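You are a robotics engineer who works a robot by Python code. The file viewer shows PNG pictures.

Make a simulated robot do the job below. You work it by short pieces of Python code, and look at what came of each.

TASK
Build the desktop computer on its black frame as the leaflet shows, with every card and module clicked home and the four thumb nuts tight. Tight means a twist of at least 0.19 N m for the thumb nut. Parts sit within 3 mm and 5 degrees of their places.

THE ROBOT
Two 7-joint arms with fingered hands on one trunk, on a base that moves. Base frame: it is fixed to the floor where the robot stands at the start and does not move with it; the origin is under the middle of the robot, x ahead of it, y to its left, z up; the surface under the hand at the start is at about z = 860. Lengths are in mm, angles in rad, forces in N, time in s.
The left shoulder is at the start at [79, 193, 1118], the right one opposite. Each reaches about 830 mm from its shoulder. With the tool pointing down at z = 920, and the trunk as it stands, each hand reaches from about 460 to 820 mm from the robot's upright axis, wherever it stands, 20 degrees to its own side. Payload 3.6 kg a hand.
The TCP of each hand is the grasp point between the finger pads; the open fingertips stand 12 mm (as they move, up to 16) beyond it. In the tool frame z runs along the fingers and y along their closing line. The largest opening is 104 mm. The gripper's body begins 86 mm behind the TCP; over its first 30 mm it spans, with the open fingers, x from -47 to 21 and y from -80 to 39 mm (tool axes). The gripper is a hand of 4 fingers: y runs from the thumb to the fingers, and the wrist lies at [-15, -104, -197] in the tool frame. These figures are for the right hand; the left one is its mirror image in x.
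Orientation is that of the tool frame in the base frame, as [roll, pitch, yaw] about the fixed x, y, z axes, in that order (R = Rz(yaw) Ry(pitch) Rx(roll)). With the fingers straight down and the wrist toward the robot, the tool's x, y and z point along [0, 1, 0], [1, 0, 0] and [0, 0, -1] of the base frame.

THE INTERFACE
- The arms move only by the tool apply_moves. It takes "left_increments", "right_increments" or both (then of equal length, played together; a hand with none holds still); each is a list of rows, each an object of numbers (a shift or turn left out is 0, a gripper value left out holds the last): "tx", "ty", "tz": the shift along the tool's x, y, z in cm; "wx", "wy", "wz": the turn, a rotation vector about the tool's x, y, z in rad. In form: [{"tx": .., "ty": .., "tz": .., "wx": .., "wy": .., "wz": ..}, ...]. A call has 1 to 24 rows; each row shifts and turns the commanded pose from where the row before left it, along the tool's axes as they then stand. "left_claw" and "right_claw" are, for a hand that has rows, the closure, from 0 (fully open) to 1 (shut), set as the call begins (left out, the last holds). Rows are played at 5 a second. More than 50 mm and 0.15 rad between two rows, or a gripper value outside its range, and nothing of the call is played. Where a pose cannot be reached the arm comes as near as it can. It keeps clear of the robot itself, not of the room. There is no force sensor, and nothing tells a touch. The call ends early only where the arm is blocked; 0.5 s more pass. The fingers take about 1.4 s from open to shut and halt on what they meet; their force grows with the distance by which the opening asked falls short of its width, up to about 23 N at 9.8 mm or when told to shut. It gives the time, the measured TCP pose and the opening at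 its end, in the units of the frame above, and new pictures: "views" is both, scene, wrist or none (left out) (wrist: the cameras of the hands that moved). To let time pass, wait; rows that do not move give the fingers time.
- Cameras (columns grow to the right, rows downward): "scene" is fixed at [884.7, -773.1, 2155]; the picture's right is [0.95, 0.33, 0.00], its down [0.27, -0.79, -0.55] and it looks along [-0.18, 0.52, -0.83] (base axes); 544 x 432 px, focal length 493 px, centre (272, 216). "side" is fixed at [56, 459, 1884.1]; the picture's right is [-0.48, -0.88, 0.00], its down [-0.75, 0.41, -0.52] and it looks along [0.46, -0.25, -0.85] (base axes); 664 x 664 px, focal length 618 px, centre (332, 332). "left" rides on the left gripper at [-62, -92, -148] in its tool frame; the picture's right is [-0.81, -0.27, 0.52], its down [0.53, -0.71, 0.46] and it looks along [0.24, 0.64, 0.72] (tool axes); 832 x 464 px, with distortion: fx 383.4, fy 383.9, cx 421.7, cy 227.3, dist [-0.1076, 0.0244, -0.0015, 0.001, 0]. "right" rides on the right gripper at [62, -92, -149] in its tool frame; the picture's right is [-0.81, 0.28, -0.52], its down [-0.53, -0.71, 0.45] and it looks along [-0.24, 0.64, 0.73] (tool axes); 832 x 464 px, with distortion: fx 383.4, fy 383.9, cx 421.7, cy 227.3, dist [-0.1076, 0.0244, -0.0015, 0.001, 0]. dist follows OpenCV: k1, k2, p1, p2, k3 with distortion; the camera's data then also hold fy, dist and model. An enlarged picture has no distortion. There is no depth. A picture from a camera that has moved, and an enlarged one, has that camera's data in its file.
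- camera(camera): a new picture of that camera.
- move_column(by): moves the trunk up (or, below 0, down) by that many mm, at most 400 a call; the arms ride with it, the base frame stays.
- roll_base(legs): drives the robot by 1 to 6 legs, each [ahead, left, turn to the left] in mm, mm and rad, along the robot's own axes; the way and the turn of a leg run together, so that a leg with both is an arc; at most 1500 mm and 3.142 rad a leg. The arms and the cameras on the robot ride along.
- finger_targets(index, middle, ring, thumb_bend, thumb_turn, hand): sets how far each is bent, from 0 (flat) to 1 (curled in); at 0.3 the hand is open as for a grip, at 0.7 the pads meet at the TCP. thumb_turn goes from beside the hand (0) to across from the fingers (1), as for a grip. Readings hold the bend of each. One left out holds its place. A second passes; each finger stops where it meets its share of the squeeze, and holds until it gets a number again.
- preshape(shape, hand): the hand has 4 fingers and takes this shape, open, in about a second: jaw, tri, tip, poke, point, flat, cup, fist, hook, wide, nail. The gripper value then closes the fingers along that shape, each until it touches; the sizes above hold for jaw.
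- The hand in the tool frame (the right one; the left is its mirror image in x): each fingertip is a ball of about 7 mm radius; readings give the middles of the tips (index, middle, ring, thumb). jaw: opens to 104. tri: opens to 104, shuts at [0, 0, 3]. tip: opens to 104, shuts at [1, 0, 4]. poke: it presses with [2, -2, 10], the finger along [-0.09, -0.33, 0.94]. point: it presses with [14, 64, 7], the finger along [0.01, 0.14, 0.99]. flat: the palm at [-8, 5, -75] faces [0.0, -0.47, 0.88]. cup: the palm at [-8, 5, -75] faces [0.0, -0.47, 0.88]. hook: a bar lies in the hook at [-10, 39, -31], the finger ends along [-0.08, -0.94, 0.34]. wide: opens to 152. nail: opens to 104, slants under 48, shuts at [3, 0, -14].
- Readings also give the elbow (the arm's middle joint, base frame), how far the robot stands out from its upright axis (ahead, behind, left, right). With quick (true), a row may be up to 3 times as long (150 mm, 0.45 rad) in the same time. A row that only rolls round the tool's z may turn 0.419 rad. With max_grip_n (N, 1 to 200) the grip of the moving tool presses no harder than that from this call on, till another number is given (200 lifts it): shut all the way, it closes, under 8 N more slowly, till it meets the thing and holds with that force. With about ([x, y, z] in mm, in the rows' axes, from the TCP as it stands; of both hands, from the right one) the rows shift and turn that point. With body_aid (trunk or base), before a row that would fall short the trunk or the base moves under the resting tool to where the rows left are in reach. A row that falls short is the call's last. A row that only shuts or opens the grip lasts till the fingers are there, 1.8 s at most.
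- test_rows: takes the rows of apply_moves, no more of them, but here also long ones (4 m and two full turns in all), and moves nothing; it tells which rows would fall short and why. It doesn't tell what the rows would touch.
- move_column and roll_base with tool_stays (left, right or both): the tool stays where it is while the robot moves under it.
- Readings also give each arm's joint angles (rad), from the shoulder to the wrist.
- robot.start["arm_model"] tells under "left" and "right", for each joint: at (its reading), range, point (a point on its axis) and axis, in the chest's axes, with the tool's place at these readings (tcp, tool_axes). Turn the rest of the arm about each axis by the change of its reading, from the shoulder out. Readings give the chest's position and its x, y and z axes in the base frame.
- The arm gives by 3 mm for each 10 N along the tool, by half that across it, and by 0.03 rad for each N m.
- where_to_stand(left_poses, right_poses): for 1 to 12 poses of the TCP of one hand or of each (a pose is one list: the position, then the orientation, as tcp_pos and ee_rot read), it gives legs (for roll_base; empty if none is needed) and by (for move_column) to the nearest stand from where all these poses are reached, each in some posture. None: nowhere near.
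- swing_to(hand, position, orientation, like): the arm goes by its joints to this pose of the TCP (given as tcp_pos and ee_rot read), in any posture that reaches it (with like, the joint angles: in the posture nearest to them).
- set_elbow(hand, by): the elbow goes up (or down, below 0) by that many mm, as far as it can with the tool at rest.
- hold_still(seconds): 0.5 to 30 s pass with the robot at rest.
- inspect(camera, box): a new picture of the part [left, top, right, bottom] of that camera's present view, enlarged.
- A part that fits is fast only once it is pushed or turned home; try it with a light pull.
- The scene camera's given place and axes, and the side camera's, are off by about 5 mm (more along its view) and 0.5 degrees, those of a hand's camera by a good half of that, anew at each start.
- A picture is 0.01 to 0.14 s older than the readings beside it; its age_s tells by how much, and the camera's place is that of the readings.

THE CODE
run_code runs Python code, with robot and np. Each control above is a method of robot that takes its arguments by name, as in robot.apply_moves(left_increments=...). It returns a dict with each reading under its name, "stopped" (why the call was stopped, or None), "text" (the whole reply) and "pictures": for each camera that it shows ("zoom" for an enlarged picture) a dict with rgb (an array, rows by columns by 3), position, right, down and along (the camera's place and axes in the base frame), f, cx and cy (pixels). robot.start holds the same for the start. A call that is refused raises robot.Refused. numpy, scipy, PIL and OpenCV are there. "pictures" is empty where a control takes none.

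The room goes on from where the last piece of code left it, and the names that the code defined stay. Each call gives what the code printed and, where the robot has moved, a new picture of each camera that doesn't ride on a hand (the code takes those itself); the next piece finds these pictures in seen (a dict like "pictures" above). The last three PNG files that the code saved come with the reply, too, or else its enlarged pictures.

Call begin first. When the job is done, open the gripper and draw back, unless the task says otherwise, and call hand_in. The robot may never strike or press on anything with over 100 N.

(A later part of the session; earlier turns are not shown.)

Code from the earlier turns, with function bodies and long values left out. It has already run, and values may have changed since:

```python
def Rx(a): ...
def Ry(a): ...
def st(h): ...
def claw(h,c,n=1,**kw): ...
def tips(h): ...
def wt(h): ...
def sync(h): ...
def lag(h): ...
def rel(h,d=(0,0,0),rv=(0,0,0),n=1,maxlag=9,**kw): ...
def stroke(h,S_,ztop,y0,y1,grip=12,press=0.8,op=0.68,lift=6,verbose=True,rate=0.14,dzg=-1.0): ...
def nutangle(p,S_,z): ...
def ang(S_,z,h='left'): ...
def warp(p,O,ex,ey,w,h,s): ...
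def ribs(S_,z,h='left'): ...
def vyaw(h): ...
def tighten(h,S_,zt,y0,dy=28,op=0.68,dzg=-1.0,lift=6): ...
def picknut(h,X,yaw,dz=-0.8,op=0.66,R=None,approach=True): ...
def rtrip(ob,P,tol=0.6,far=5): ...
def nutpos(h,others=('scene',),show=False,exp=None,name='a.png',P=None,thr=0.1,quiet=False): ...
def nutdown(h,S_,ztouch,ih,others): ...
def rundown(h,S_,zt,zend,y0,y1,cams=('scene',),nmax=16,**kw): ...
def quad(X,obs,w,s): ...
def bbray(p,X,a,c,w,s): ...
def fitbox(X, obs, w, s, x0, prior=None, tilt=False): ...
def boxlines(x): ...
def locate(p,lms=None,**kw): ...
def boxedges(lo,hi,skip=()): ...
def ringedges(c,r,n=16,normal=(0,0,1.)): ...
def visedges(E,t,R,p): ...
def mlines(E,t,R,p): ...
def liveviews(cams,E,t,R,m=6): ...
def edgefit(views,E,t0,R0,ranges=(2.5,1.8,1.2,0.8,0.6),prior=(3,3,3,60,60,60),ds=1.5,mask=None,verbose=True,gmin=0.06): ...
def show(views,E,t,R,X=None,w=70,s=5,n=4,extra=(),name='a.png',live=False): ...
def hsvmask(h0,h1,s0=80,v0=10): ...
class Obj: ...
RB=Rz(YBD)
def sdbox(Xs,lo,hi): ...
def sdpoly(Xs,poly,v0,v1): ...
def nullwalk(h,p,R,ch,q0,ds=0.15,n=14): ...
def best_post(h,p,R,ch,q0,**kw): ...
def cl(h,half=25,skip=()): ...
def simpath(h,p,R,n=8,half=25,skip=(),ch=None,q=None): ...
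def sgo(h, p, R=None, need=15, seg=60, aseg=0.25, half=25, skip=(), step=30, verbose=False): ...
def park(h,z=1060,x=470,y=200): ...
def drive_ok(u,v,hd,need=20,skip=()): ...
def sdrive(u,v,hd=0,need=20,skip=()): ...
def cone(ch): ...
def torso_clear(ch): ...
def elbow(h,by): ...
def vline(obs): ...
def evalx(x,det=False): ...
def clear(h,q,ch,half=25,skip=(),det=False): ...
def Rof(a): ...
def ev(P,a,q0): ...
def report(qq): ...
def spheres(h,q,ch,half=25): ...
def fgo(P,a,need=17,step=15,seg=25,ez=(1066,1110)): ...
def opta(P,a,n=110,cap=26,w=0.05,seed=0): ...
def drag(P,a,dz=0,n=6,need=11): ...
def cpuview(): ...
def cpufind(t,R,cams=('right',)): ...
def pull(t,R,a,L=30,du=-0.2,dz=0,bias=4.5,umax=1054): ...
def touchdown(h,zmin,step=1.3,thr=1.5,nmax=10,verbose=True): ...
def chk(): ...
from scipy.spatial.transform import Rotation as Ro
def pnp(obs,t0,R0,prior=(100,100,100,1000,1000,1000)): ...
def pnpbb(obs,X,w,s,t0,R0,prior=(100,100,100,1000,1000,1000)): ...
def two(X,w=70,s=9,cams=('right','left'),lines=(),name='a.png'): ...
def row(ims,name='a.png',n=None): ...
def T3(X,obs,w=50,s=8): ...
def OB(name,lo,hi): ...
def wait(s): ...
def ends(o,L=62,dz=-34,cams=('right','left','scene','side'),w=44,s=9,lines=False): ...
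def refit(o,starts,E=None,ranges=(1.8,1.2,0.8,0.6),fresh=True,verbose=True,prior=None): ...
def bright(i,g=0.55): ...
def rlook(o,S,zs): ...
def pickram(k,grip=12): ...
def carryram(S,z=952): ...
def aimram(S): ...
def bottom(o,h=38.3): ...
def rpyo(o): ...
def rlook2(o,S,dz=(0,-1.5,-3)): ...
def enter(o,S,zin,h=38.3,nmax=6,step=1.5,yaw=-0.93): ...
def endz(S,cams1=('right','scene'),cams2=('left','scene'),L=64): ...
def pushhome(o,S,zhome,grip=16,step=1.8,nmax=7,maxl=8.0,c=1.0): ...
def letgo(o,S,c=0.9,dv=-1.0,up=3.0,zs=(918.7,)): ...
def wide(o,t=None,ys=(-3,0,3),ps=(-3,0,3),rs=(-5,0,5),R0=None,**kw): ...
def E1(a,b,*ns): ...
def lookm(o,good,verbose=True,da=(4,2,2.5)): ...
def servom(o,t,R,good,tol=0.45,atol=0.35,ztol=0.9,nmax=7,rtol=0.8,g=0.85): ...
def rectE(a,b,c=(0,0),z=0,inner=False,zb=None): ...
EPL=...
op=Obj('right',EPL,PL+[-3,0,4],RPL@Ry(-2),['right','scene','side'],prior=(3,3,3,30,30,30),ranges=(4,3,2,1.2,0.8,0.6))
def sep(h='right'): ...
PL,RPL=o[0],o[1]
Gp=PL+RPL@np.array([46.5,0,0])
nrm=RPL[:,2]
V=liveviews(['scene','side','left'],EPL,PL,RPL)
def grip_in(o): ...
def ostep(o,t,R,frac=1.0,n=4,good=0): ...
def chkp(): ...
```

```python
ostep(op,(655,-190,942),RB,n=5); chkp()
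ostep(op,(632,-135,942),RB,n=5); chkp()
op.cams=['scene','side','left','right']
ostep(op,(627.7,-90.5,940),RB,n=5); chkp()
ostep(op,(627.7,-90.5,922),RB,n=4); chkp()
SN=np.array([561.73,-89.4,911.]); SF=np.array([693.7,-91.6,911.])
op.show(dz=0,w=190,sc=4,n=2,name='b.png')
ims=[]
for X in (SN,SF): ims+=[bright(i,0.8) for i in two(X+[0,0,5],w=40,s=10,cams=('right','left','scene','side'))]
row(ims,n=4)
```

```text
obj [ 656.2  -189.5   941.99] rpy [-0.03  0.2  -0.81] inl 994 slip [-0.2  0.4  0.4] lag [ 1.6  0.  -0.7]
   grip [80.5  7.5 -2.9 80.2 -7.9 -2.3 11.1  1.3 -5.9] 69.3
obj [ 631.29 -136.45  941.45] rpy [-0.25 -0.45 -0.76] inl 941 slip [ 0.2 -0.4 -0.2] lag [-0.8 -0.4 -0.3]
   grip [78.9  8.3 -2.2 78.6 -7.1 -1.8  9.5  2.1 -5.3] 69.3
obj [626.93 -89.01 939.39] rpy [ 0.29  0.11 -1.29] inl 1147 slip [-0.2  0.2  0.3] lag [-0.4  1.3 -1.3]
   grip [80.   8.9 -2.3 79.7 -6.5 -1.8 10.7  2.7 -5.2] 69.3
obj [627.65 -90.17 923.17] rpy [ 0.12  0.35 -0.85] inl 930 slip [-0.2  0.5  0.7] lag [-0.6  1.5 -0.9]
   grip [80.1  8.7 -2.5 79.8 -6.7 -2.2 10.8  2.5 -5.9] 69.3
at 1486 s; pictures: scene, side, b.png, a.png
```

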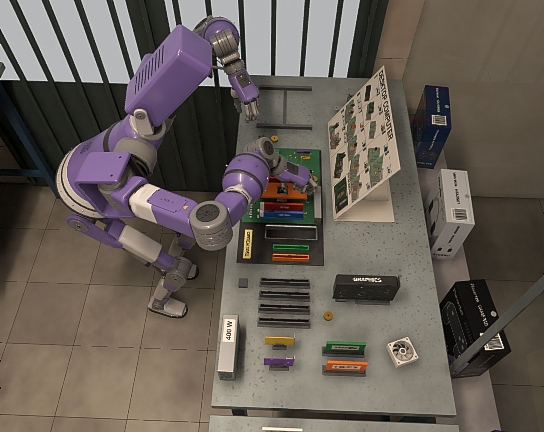

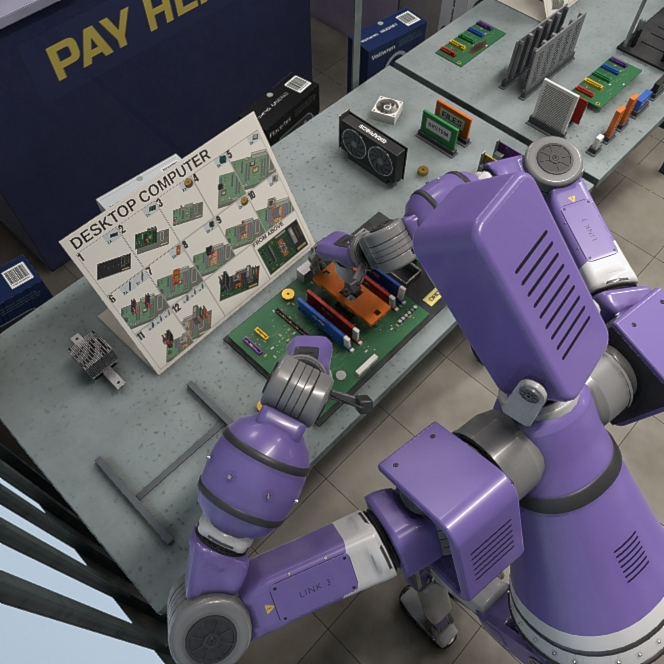

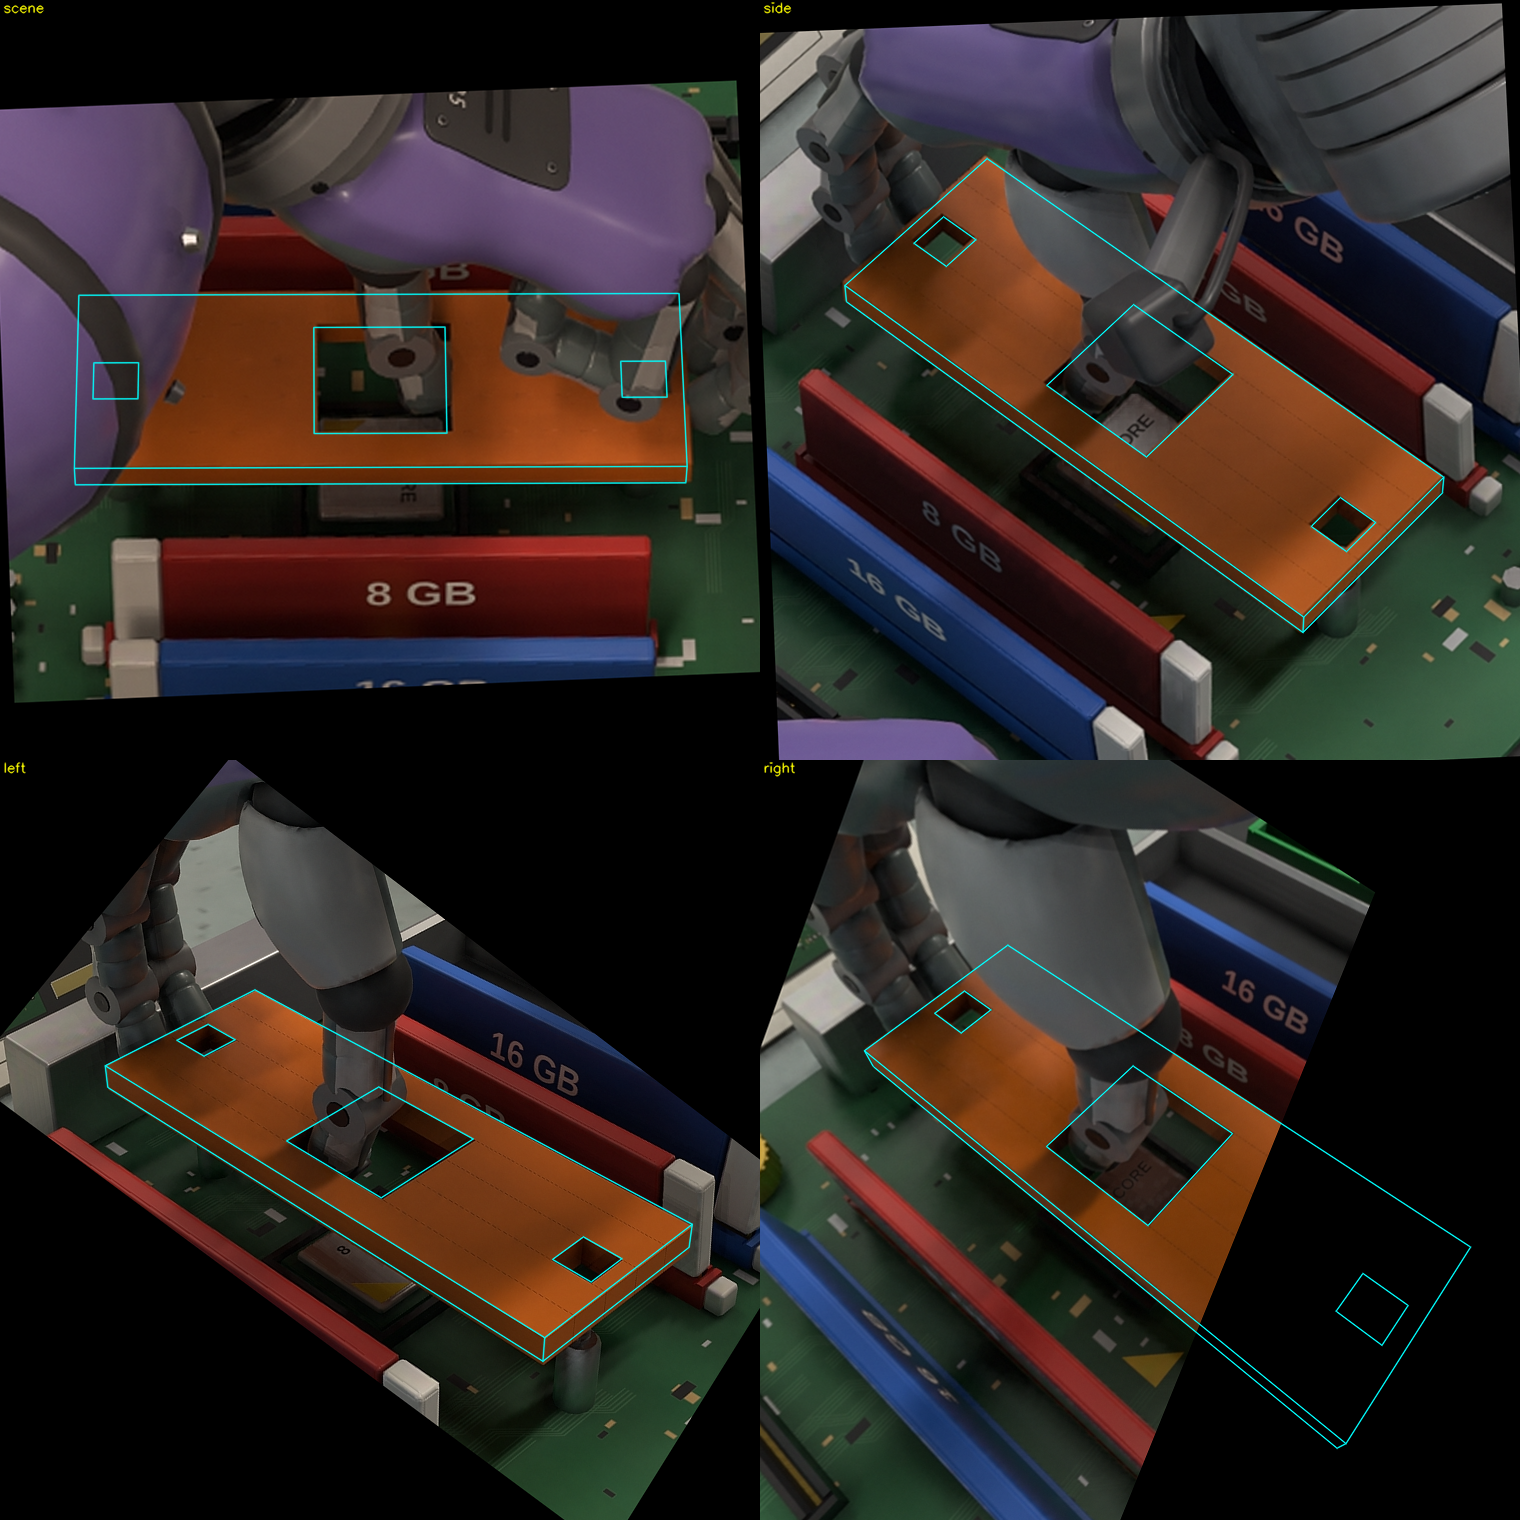

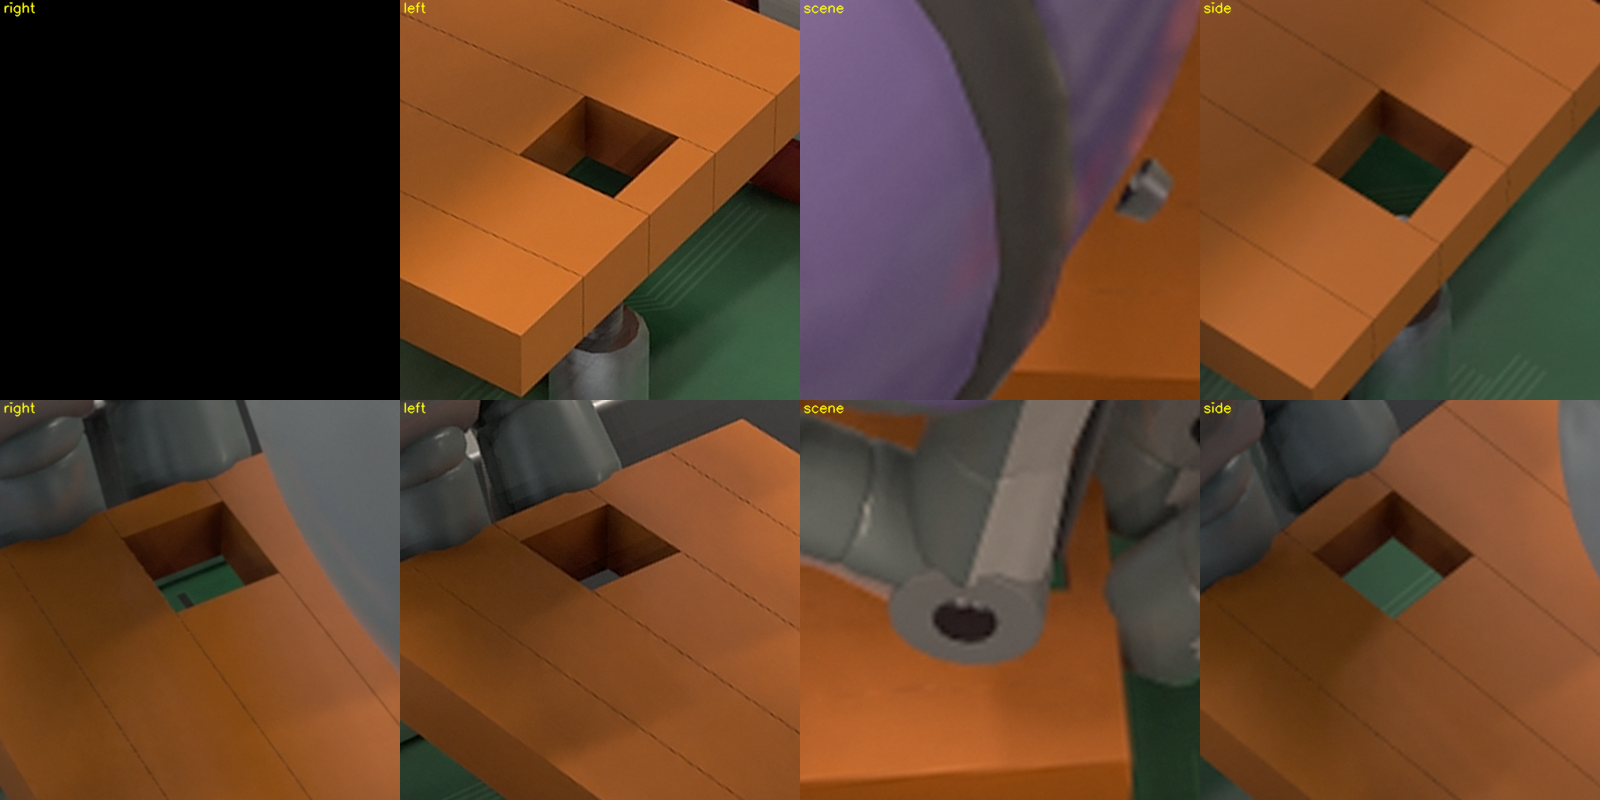

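```python
op.ranges=(2,1.4,1,0.7,0.5)
ostep(op,(627.7,-90.5,915),RB,n=3); chkp()
ostep(op,(627.7,-90.5,908),RB,n=3); chkp()
def studs(z,w=40,s=10):
    ims=[]
    for X in (SN,SF): ims+=[bright(i,0.8) for i in two(np.array([X[0],X[1],z]),w=w,s=s,cams=('right','left','scene','side'))]
    row(ims,n=4)
studs(908)
```

```text
obj [628.66 -91.2  915.64] rpy [-0.08  0.09 -0.8 ] inl 1072 slip [ 0.1 -0.5 -0.7] lag [ 1.6  0.4 -0.6]
   grip [81.4  8.1 -2.9 81.2 -7.3 -2.5 12.   2.  -6.1] 69.3
obj [627.95 -88.63 907.08] rpy [-0.41 -0.56 -1.72] inl 1136 slip [ 0.   1.1 -0.3] lag [ 1.1  1.8 -1. ]
   grip [80.6  8.9 -2.9 80.6 -7.2 -2.9 11.6  2.6 -6.2] 69.1
at 1488 s; pictures: scene, side, a.png
```

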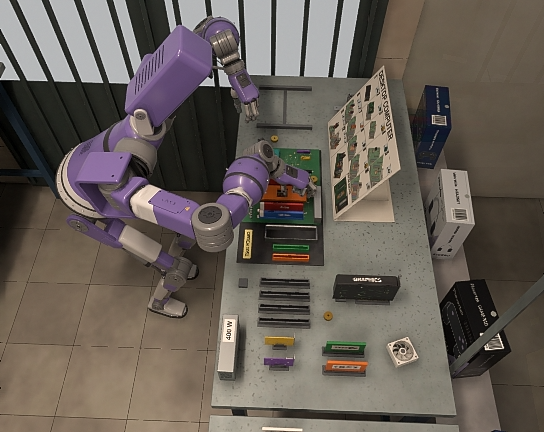

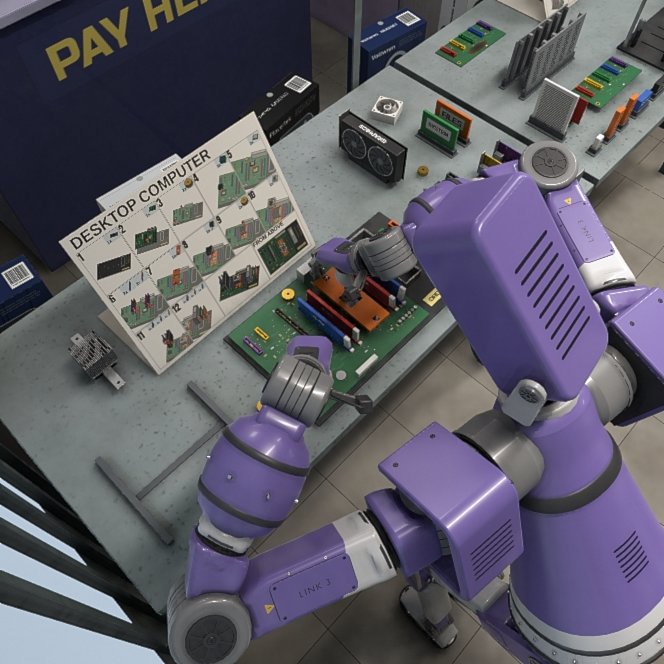

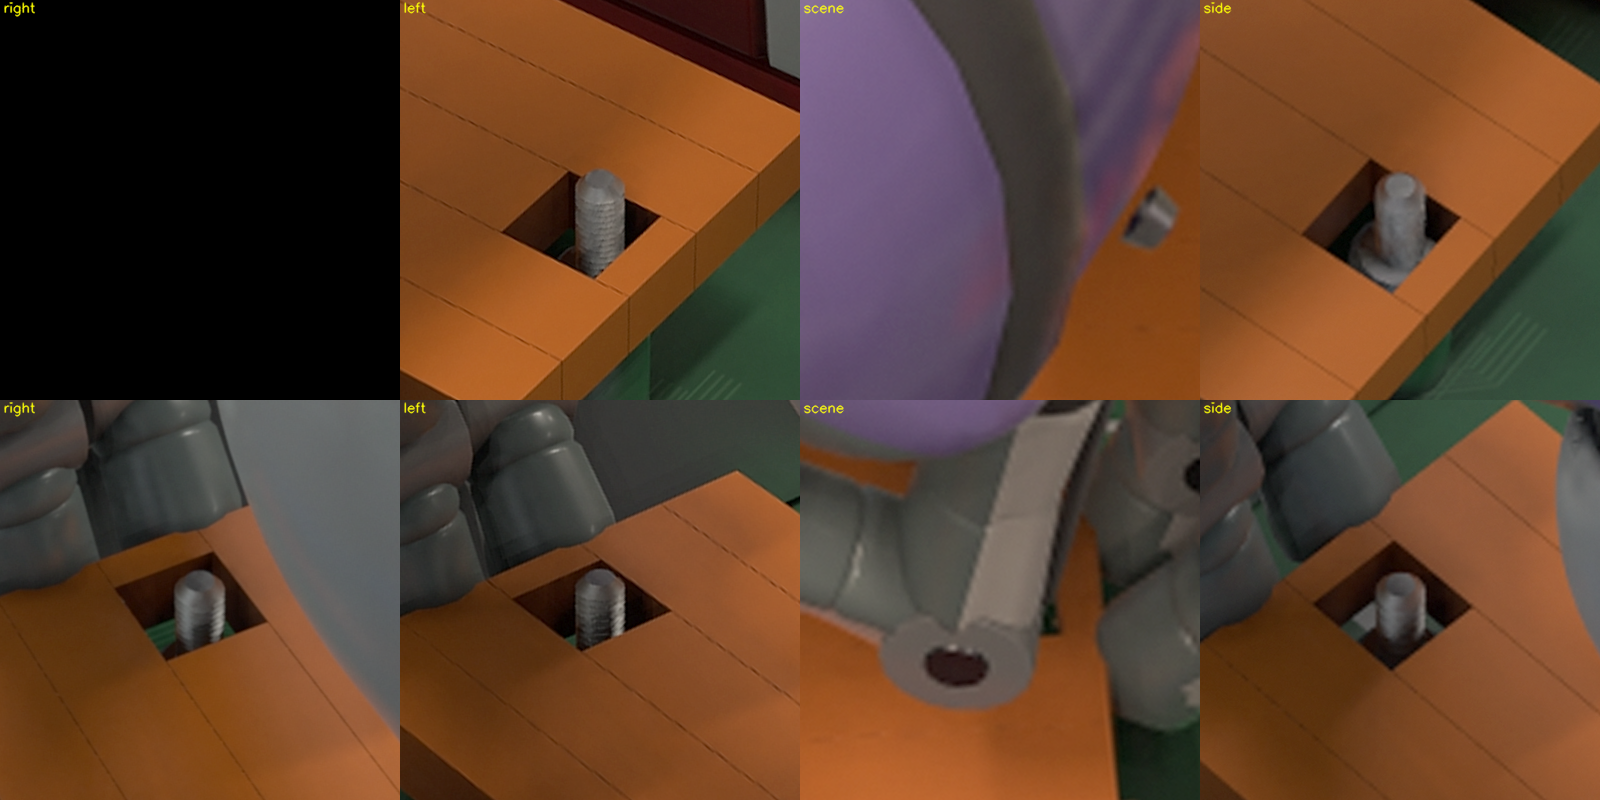

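```python
PC=np.array([627.7,-90.5,907.3])
op.servo(PC,RB,tol=0.55,atol=0.45,ztol=0.9,nmax=5); chkp()
sync('right')
for i in range(4):
    e=PC-op.t; a=rpyo(op)
    op.move(np.array([0.5*e[0],0.5*e[1],-1.7]),rv=np.radians([-0.4*a[0],-0.4*a[1],0.5*(-0.95-a[2])]),n=2); op.look(); chkp()
    if lag('right')[2]>2.2: break
print(grip_in(op)); studs(902)
```

```text
obj [627.35 -90.97 907.16] rpy [ 0.35 -0.22 -1.29] inl 1135 slip [-0.2  0.2 -0.1] lag [1.5 0.3 0. ]
obj [627.1  -90.12 905.69] rpy [-0.52 -0.27 -1.08] inl 1116 slip [ 0.1 -0.2 -0.2] lag [-1.4  1.5  0.8]
obj [627.07 -91.45 906.18] rpy [-0.72  0.37 -0.31] inl 1100 slip [-0.1 -1.1  0.7] lag [-1.6  1.5  2.1]
obj [627.16 -91.64 905.86] rpy [ 0.03  0.59 -0.28] inl 1103 slip [-0.1  0.   0.5] lag [-1.3 -0.1  3.9]
[80.5  9.3 -0.8 80.9 -8.2 -0.9 10.9  2.5 -5.8]
at 1491 s; pictures: scene, side, a.png
```

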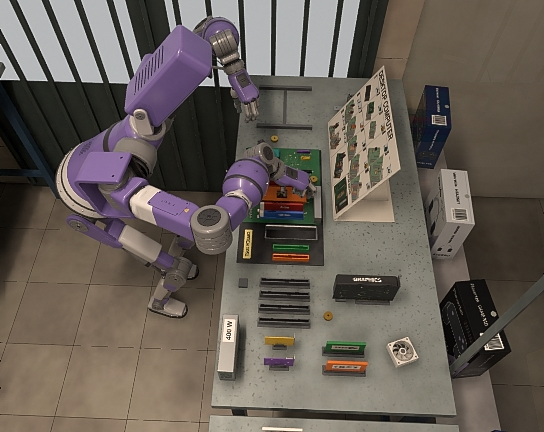

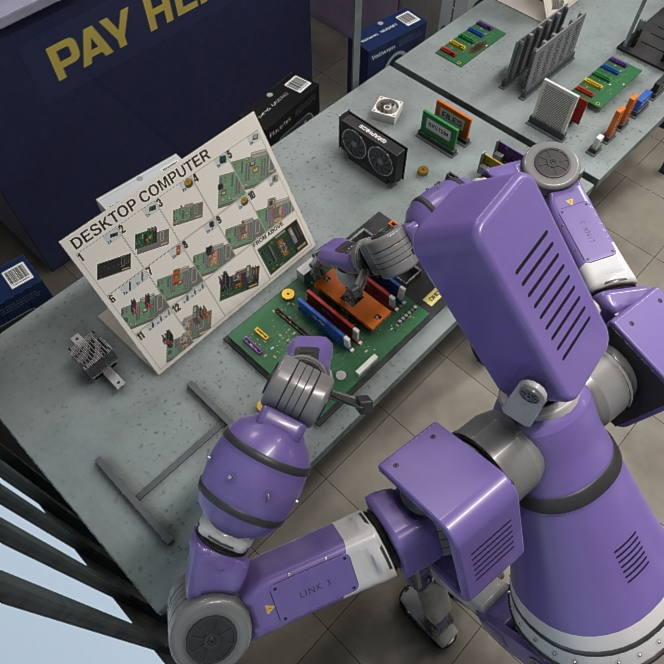

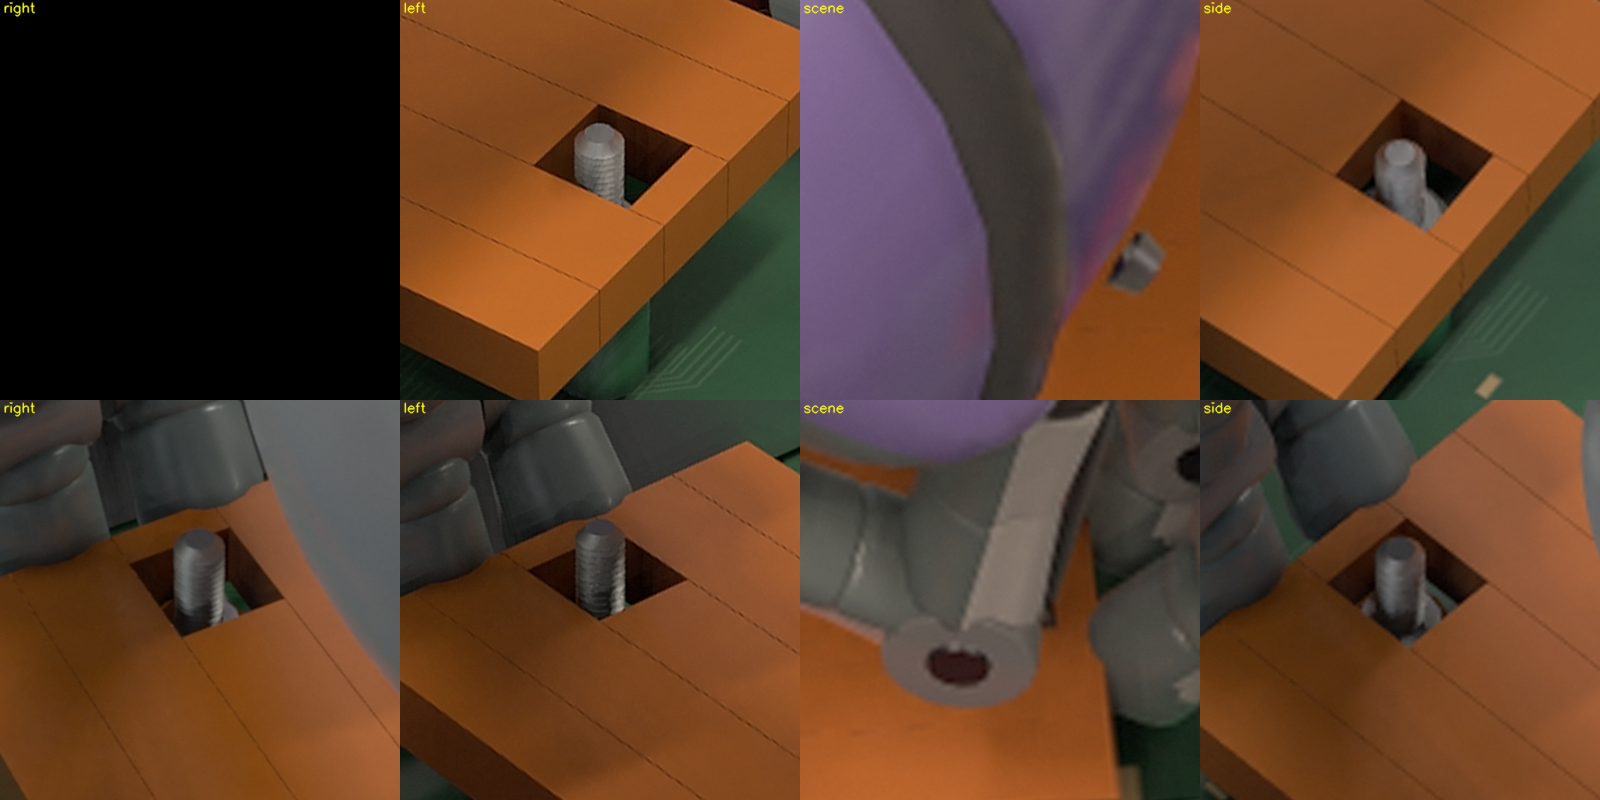

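```python
op.move(np.array([0.3,0.6,3.6]),rv=np.radians([0,-0.3,-0.3]),n=2); op.look(); chkp()
def pstep(dz,g=0.7):
    e=PC-op.t; a=rpyo(op)
    op.move(np.array([g*e[0],g*e[1],dz]),rv=np.radians([-0.4*a[0],-0.4*a[1],g*(-0.95-a[2])]),n=2); op.look(); chkp()
    a=rpyo(op); ye=np.radians(a[2]+0.95)*66; e=op.t-PC
    print('    near dv %.1f far dv %.1f du %.1f'%(e[1]-ye,e[1]+ye,e[0]))
pstep(-0.3); pstep(-0.8); pstep(-1.0,0.5)
print(grip_in(op)); studs(902)
```

```text
obj [627.17 -91.26 905.67] rpy [ 0.05  0.22 -0.58] inl 1060 slip [-0.  -0.1 -0.4] lag [-1.4 -0.2  0.6]
obj [627.23 -90.84 906.22] rpy [ 0.09  0.17 -0.89] inl 1114 slip [-0.5  0.1 -0.1] lag [-2.1  0.1  0.3]
    near dv -0.4 far dv -0.3 du -0.5
obj [627.53 -90.21 905.85] rpy [ 1.54  0.21 -1.23] inl 1090 slip [ 0.1  0.  -0.5] lag [-2.2  0.4  1.1]
    near dv 0.6 far dv -0.0 du -0.2
obj [627.61 -90.37 905.4 ] rpy [ 0.66  0.1  -1.14] inl 1114 slip [ 0.  -0.2  0.4] lag [-2.2  0.3  1.6]
    near dv 0.3 far dv -0.1 du -0.1
[80.2 10.  -1.4 80.6 -7.5 -1.1 10.6  3.  -6. ]
at 1493 s; pictures: scene, side, a.png
```

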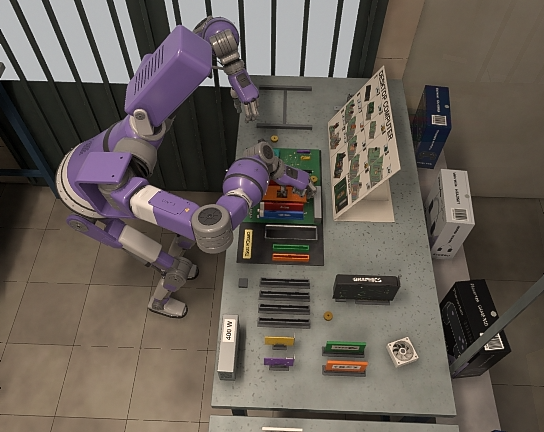

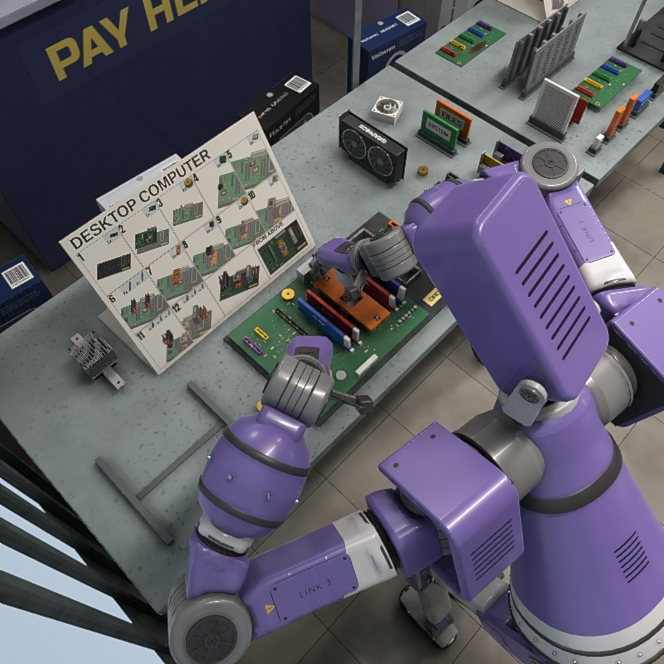

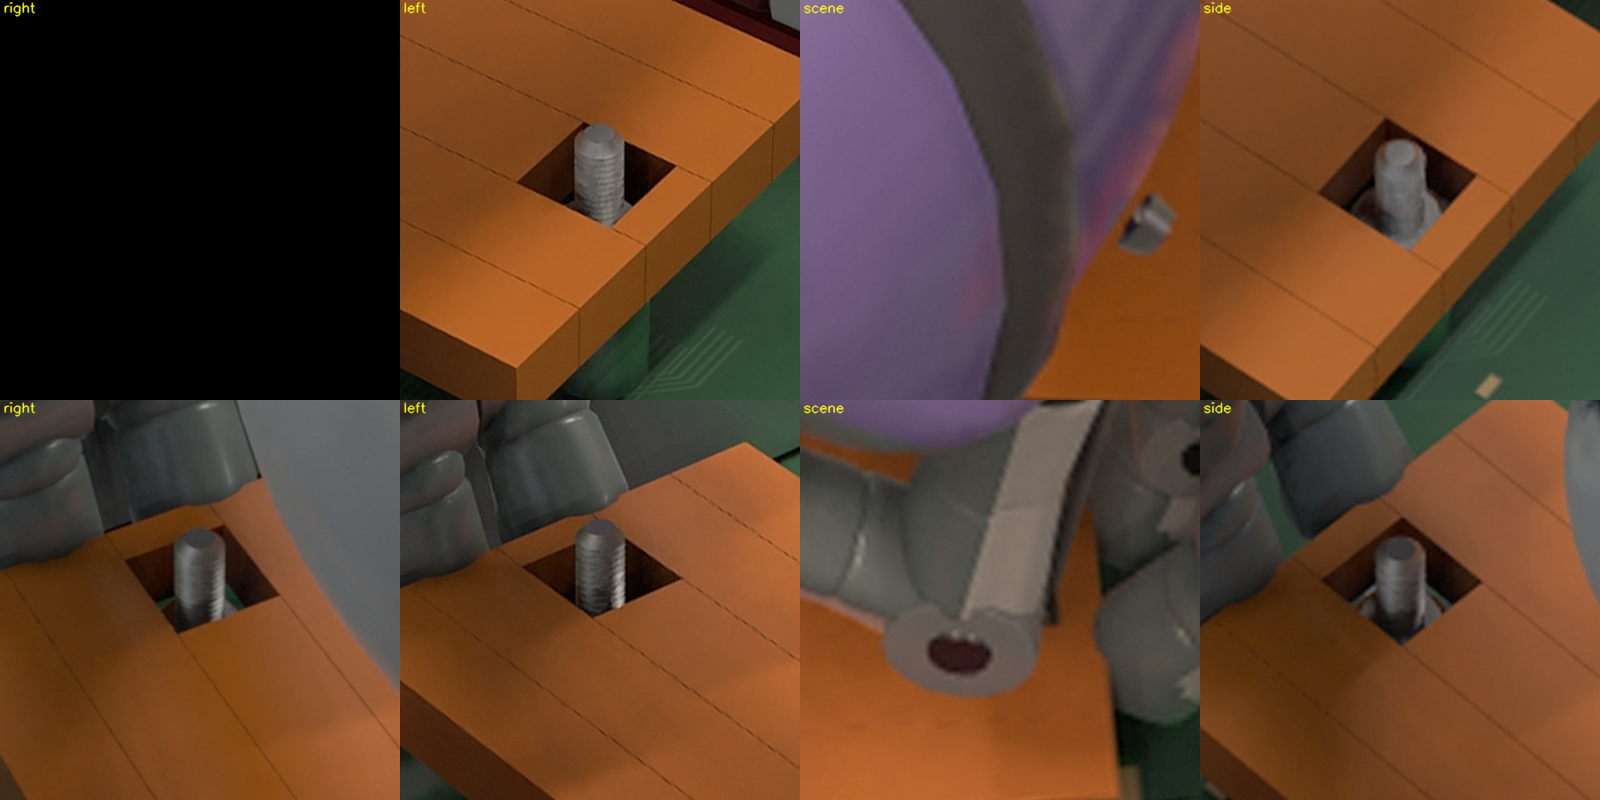

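```python
row([bright(i,0.7) for i in two(np.array([720,-88,912.]),w=60,s=7,cams=('right','left','scene','side'))]); st('right')
```

```text
right uvz [673.8 -89.4 905.9] rpy [ 0.7 -3.9 -2.7] w 53.1 q [ 2.35  0.45 -1.75  1.94  0.98 -1.31  1.51] elb [ 452. -369. 1136.]
at 1493 s; pictures: a.png
```

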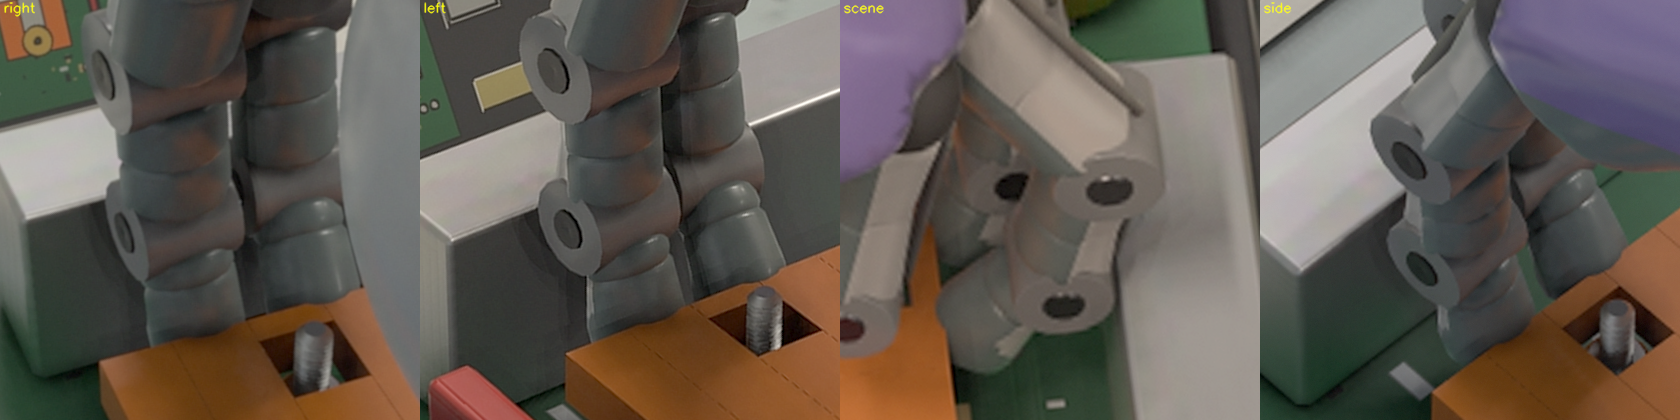

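```python
claw('right',0.37,n=4); print(tips('right')[[0,1,3]], lag('right'))
refit(op,[(np.array([627.7,-90.5,z]),RB) for z in (891,898,905)])
op.show(dz=0,w=190,sc=4,n=2)
```

```text
[[  8.7  38.6   4.6]
 [ -8.6  36.7   4.3]
 [ -0.7 -41.1   2.9]] [-3.373  0.327  0.596]
refit [627.53 -90.69 899.19] [ 0.96  0.72 -1.78] 711 lag [-3.4  0.3  0.6]
at 1495 s; pictures: scene, side, a.png
```

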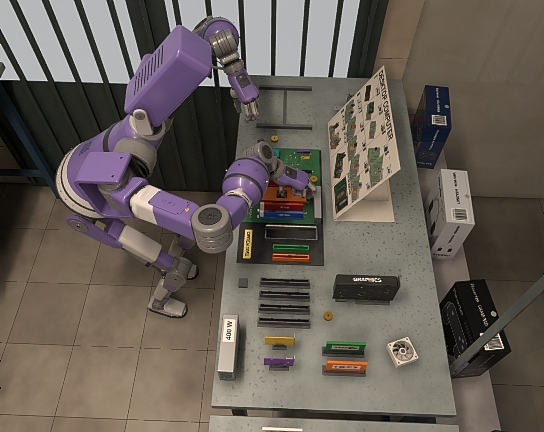

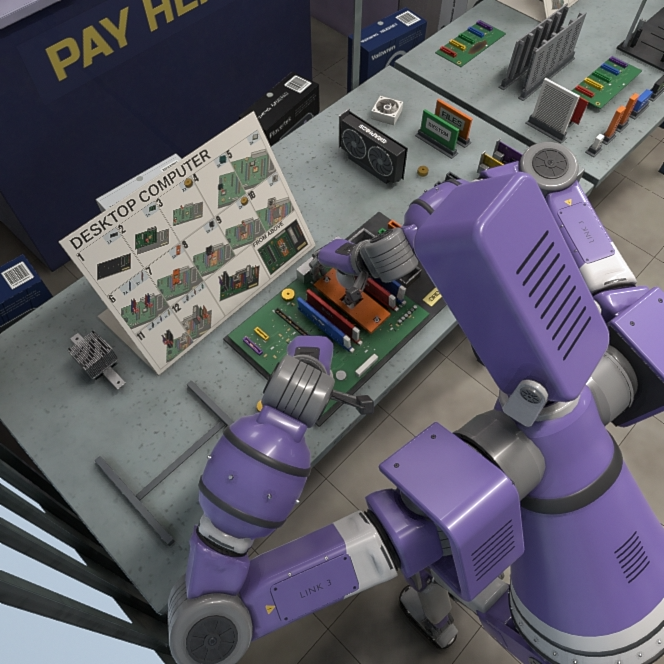

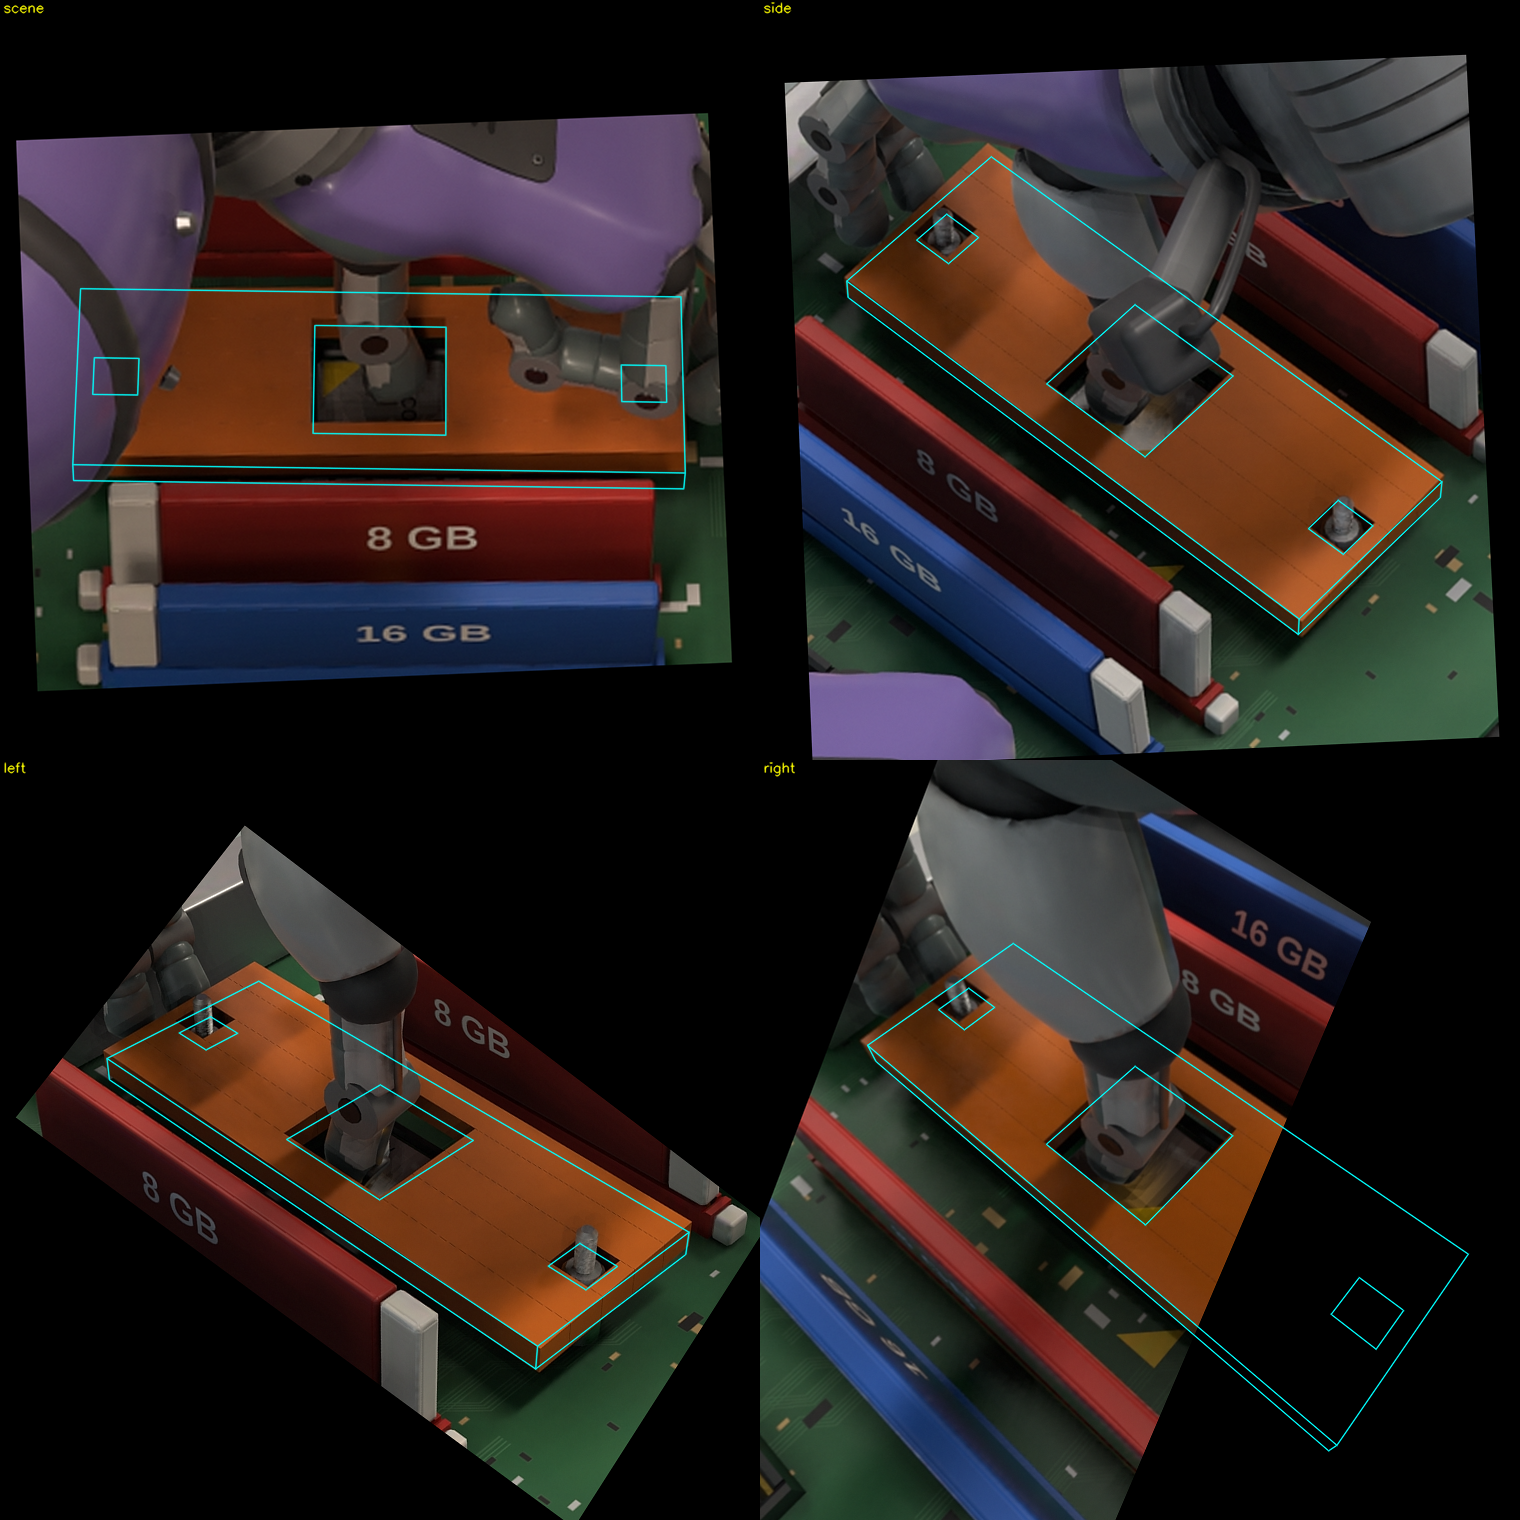

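```python
rel('right',(-1.0,0,10),n=3); rel('right',(0,0,30),n=3)
refit(op,[(np.array([627.7,-90.5,z]),RB@Rx(r)@Ry(p)) for z in (891,899,902) for r,p in ((0,0),(-4,-1))],ranges=(3,2,1.2,0.8,0.6))
op.show(dz=0,w=190,sc=4,n=2)
```

```text
refit [627.54 -90.52 892.15] [-0.27 -0.19 -0.88] 1303 lag [-0.7  1.5  0.7]
at 1497 s; pictures: scene, side, a.png
```

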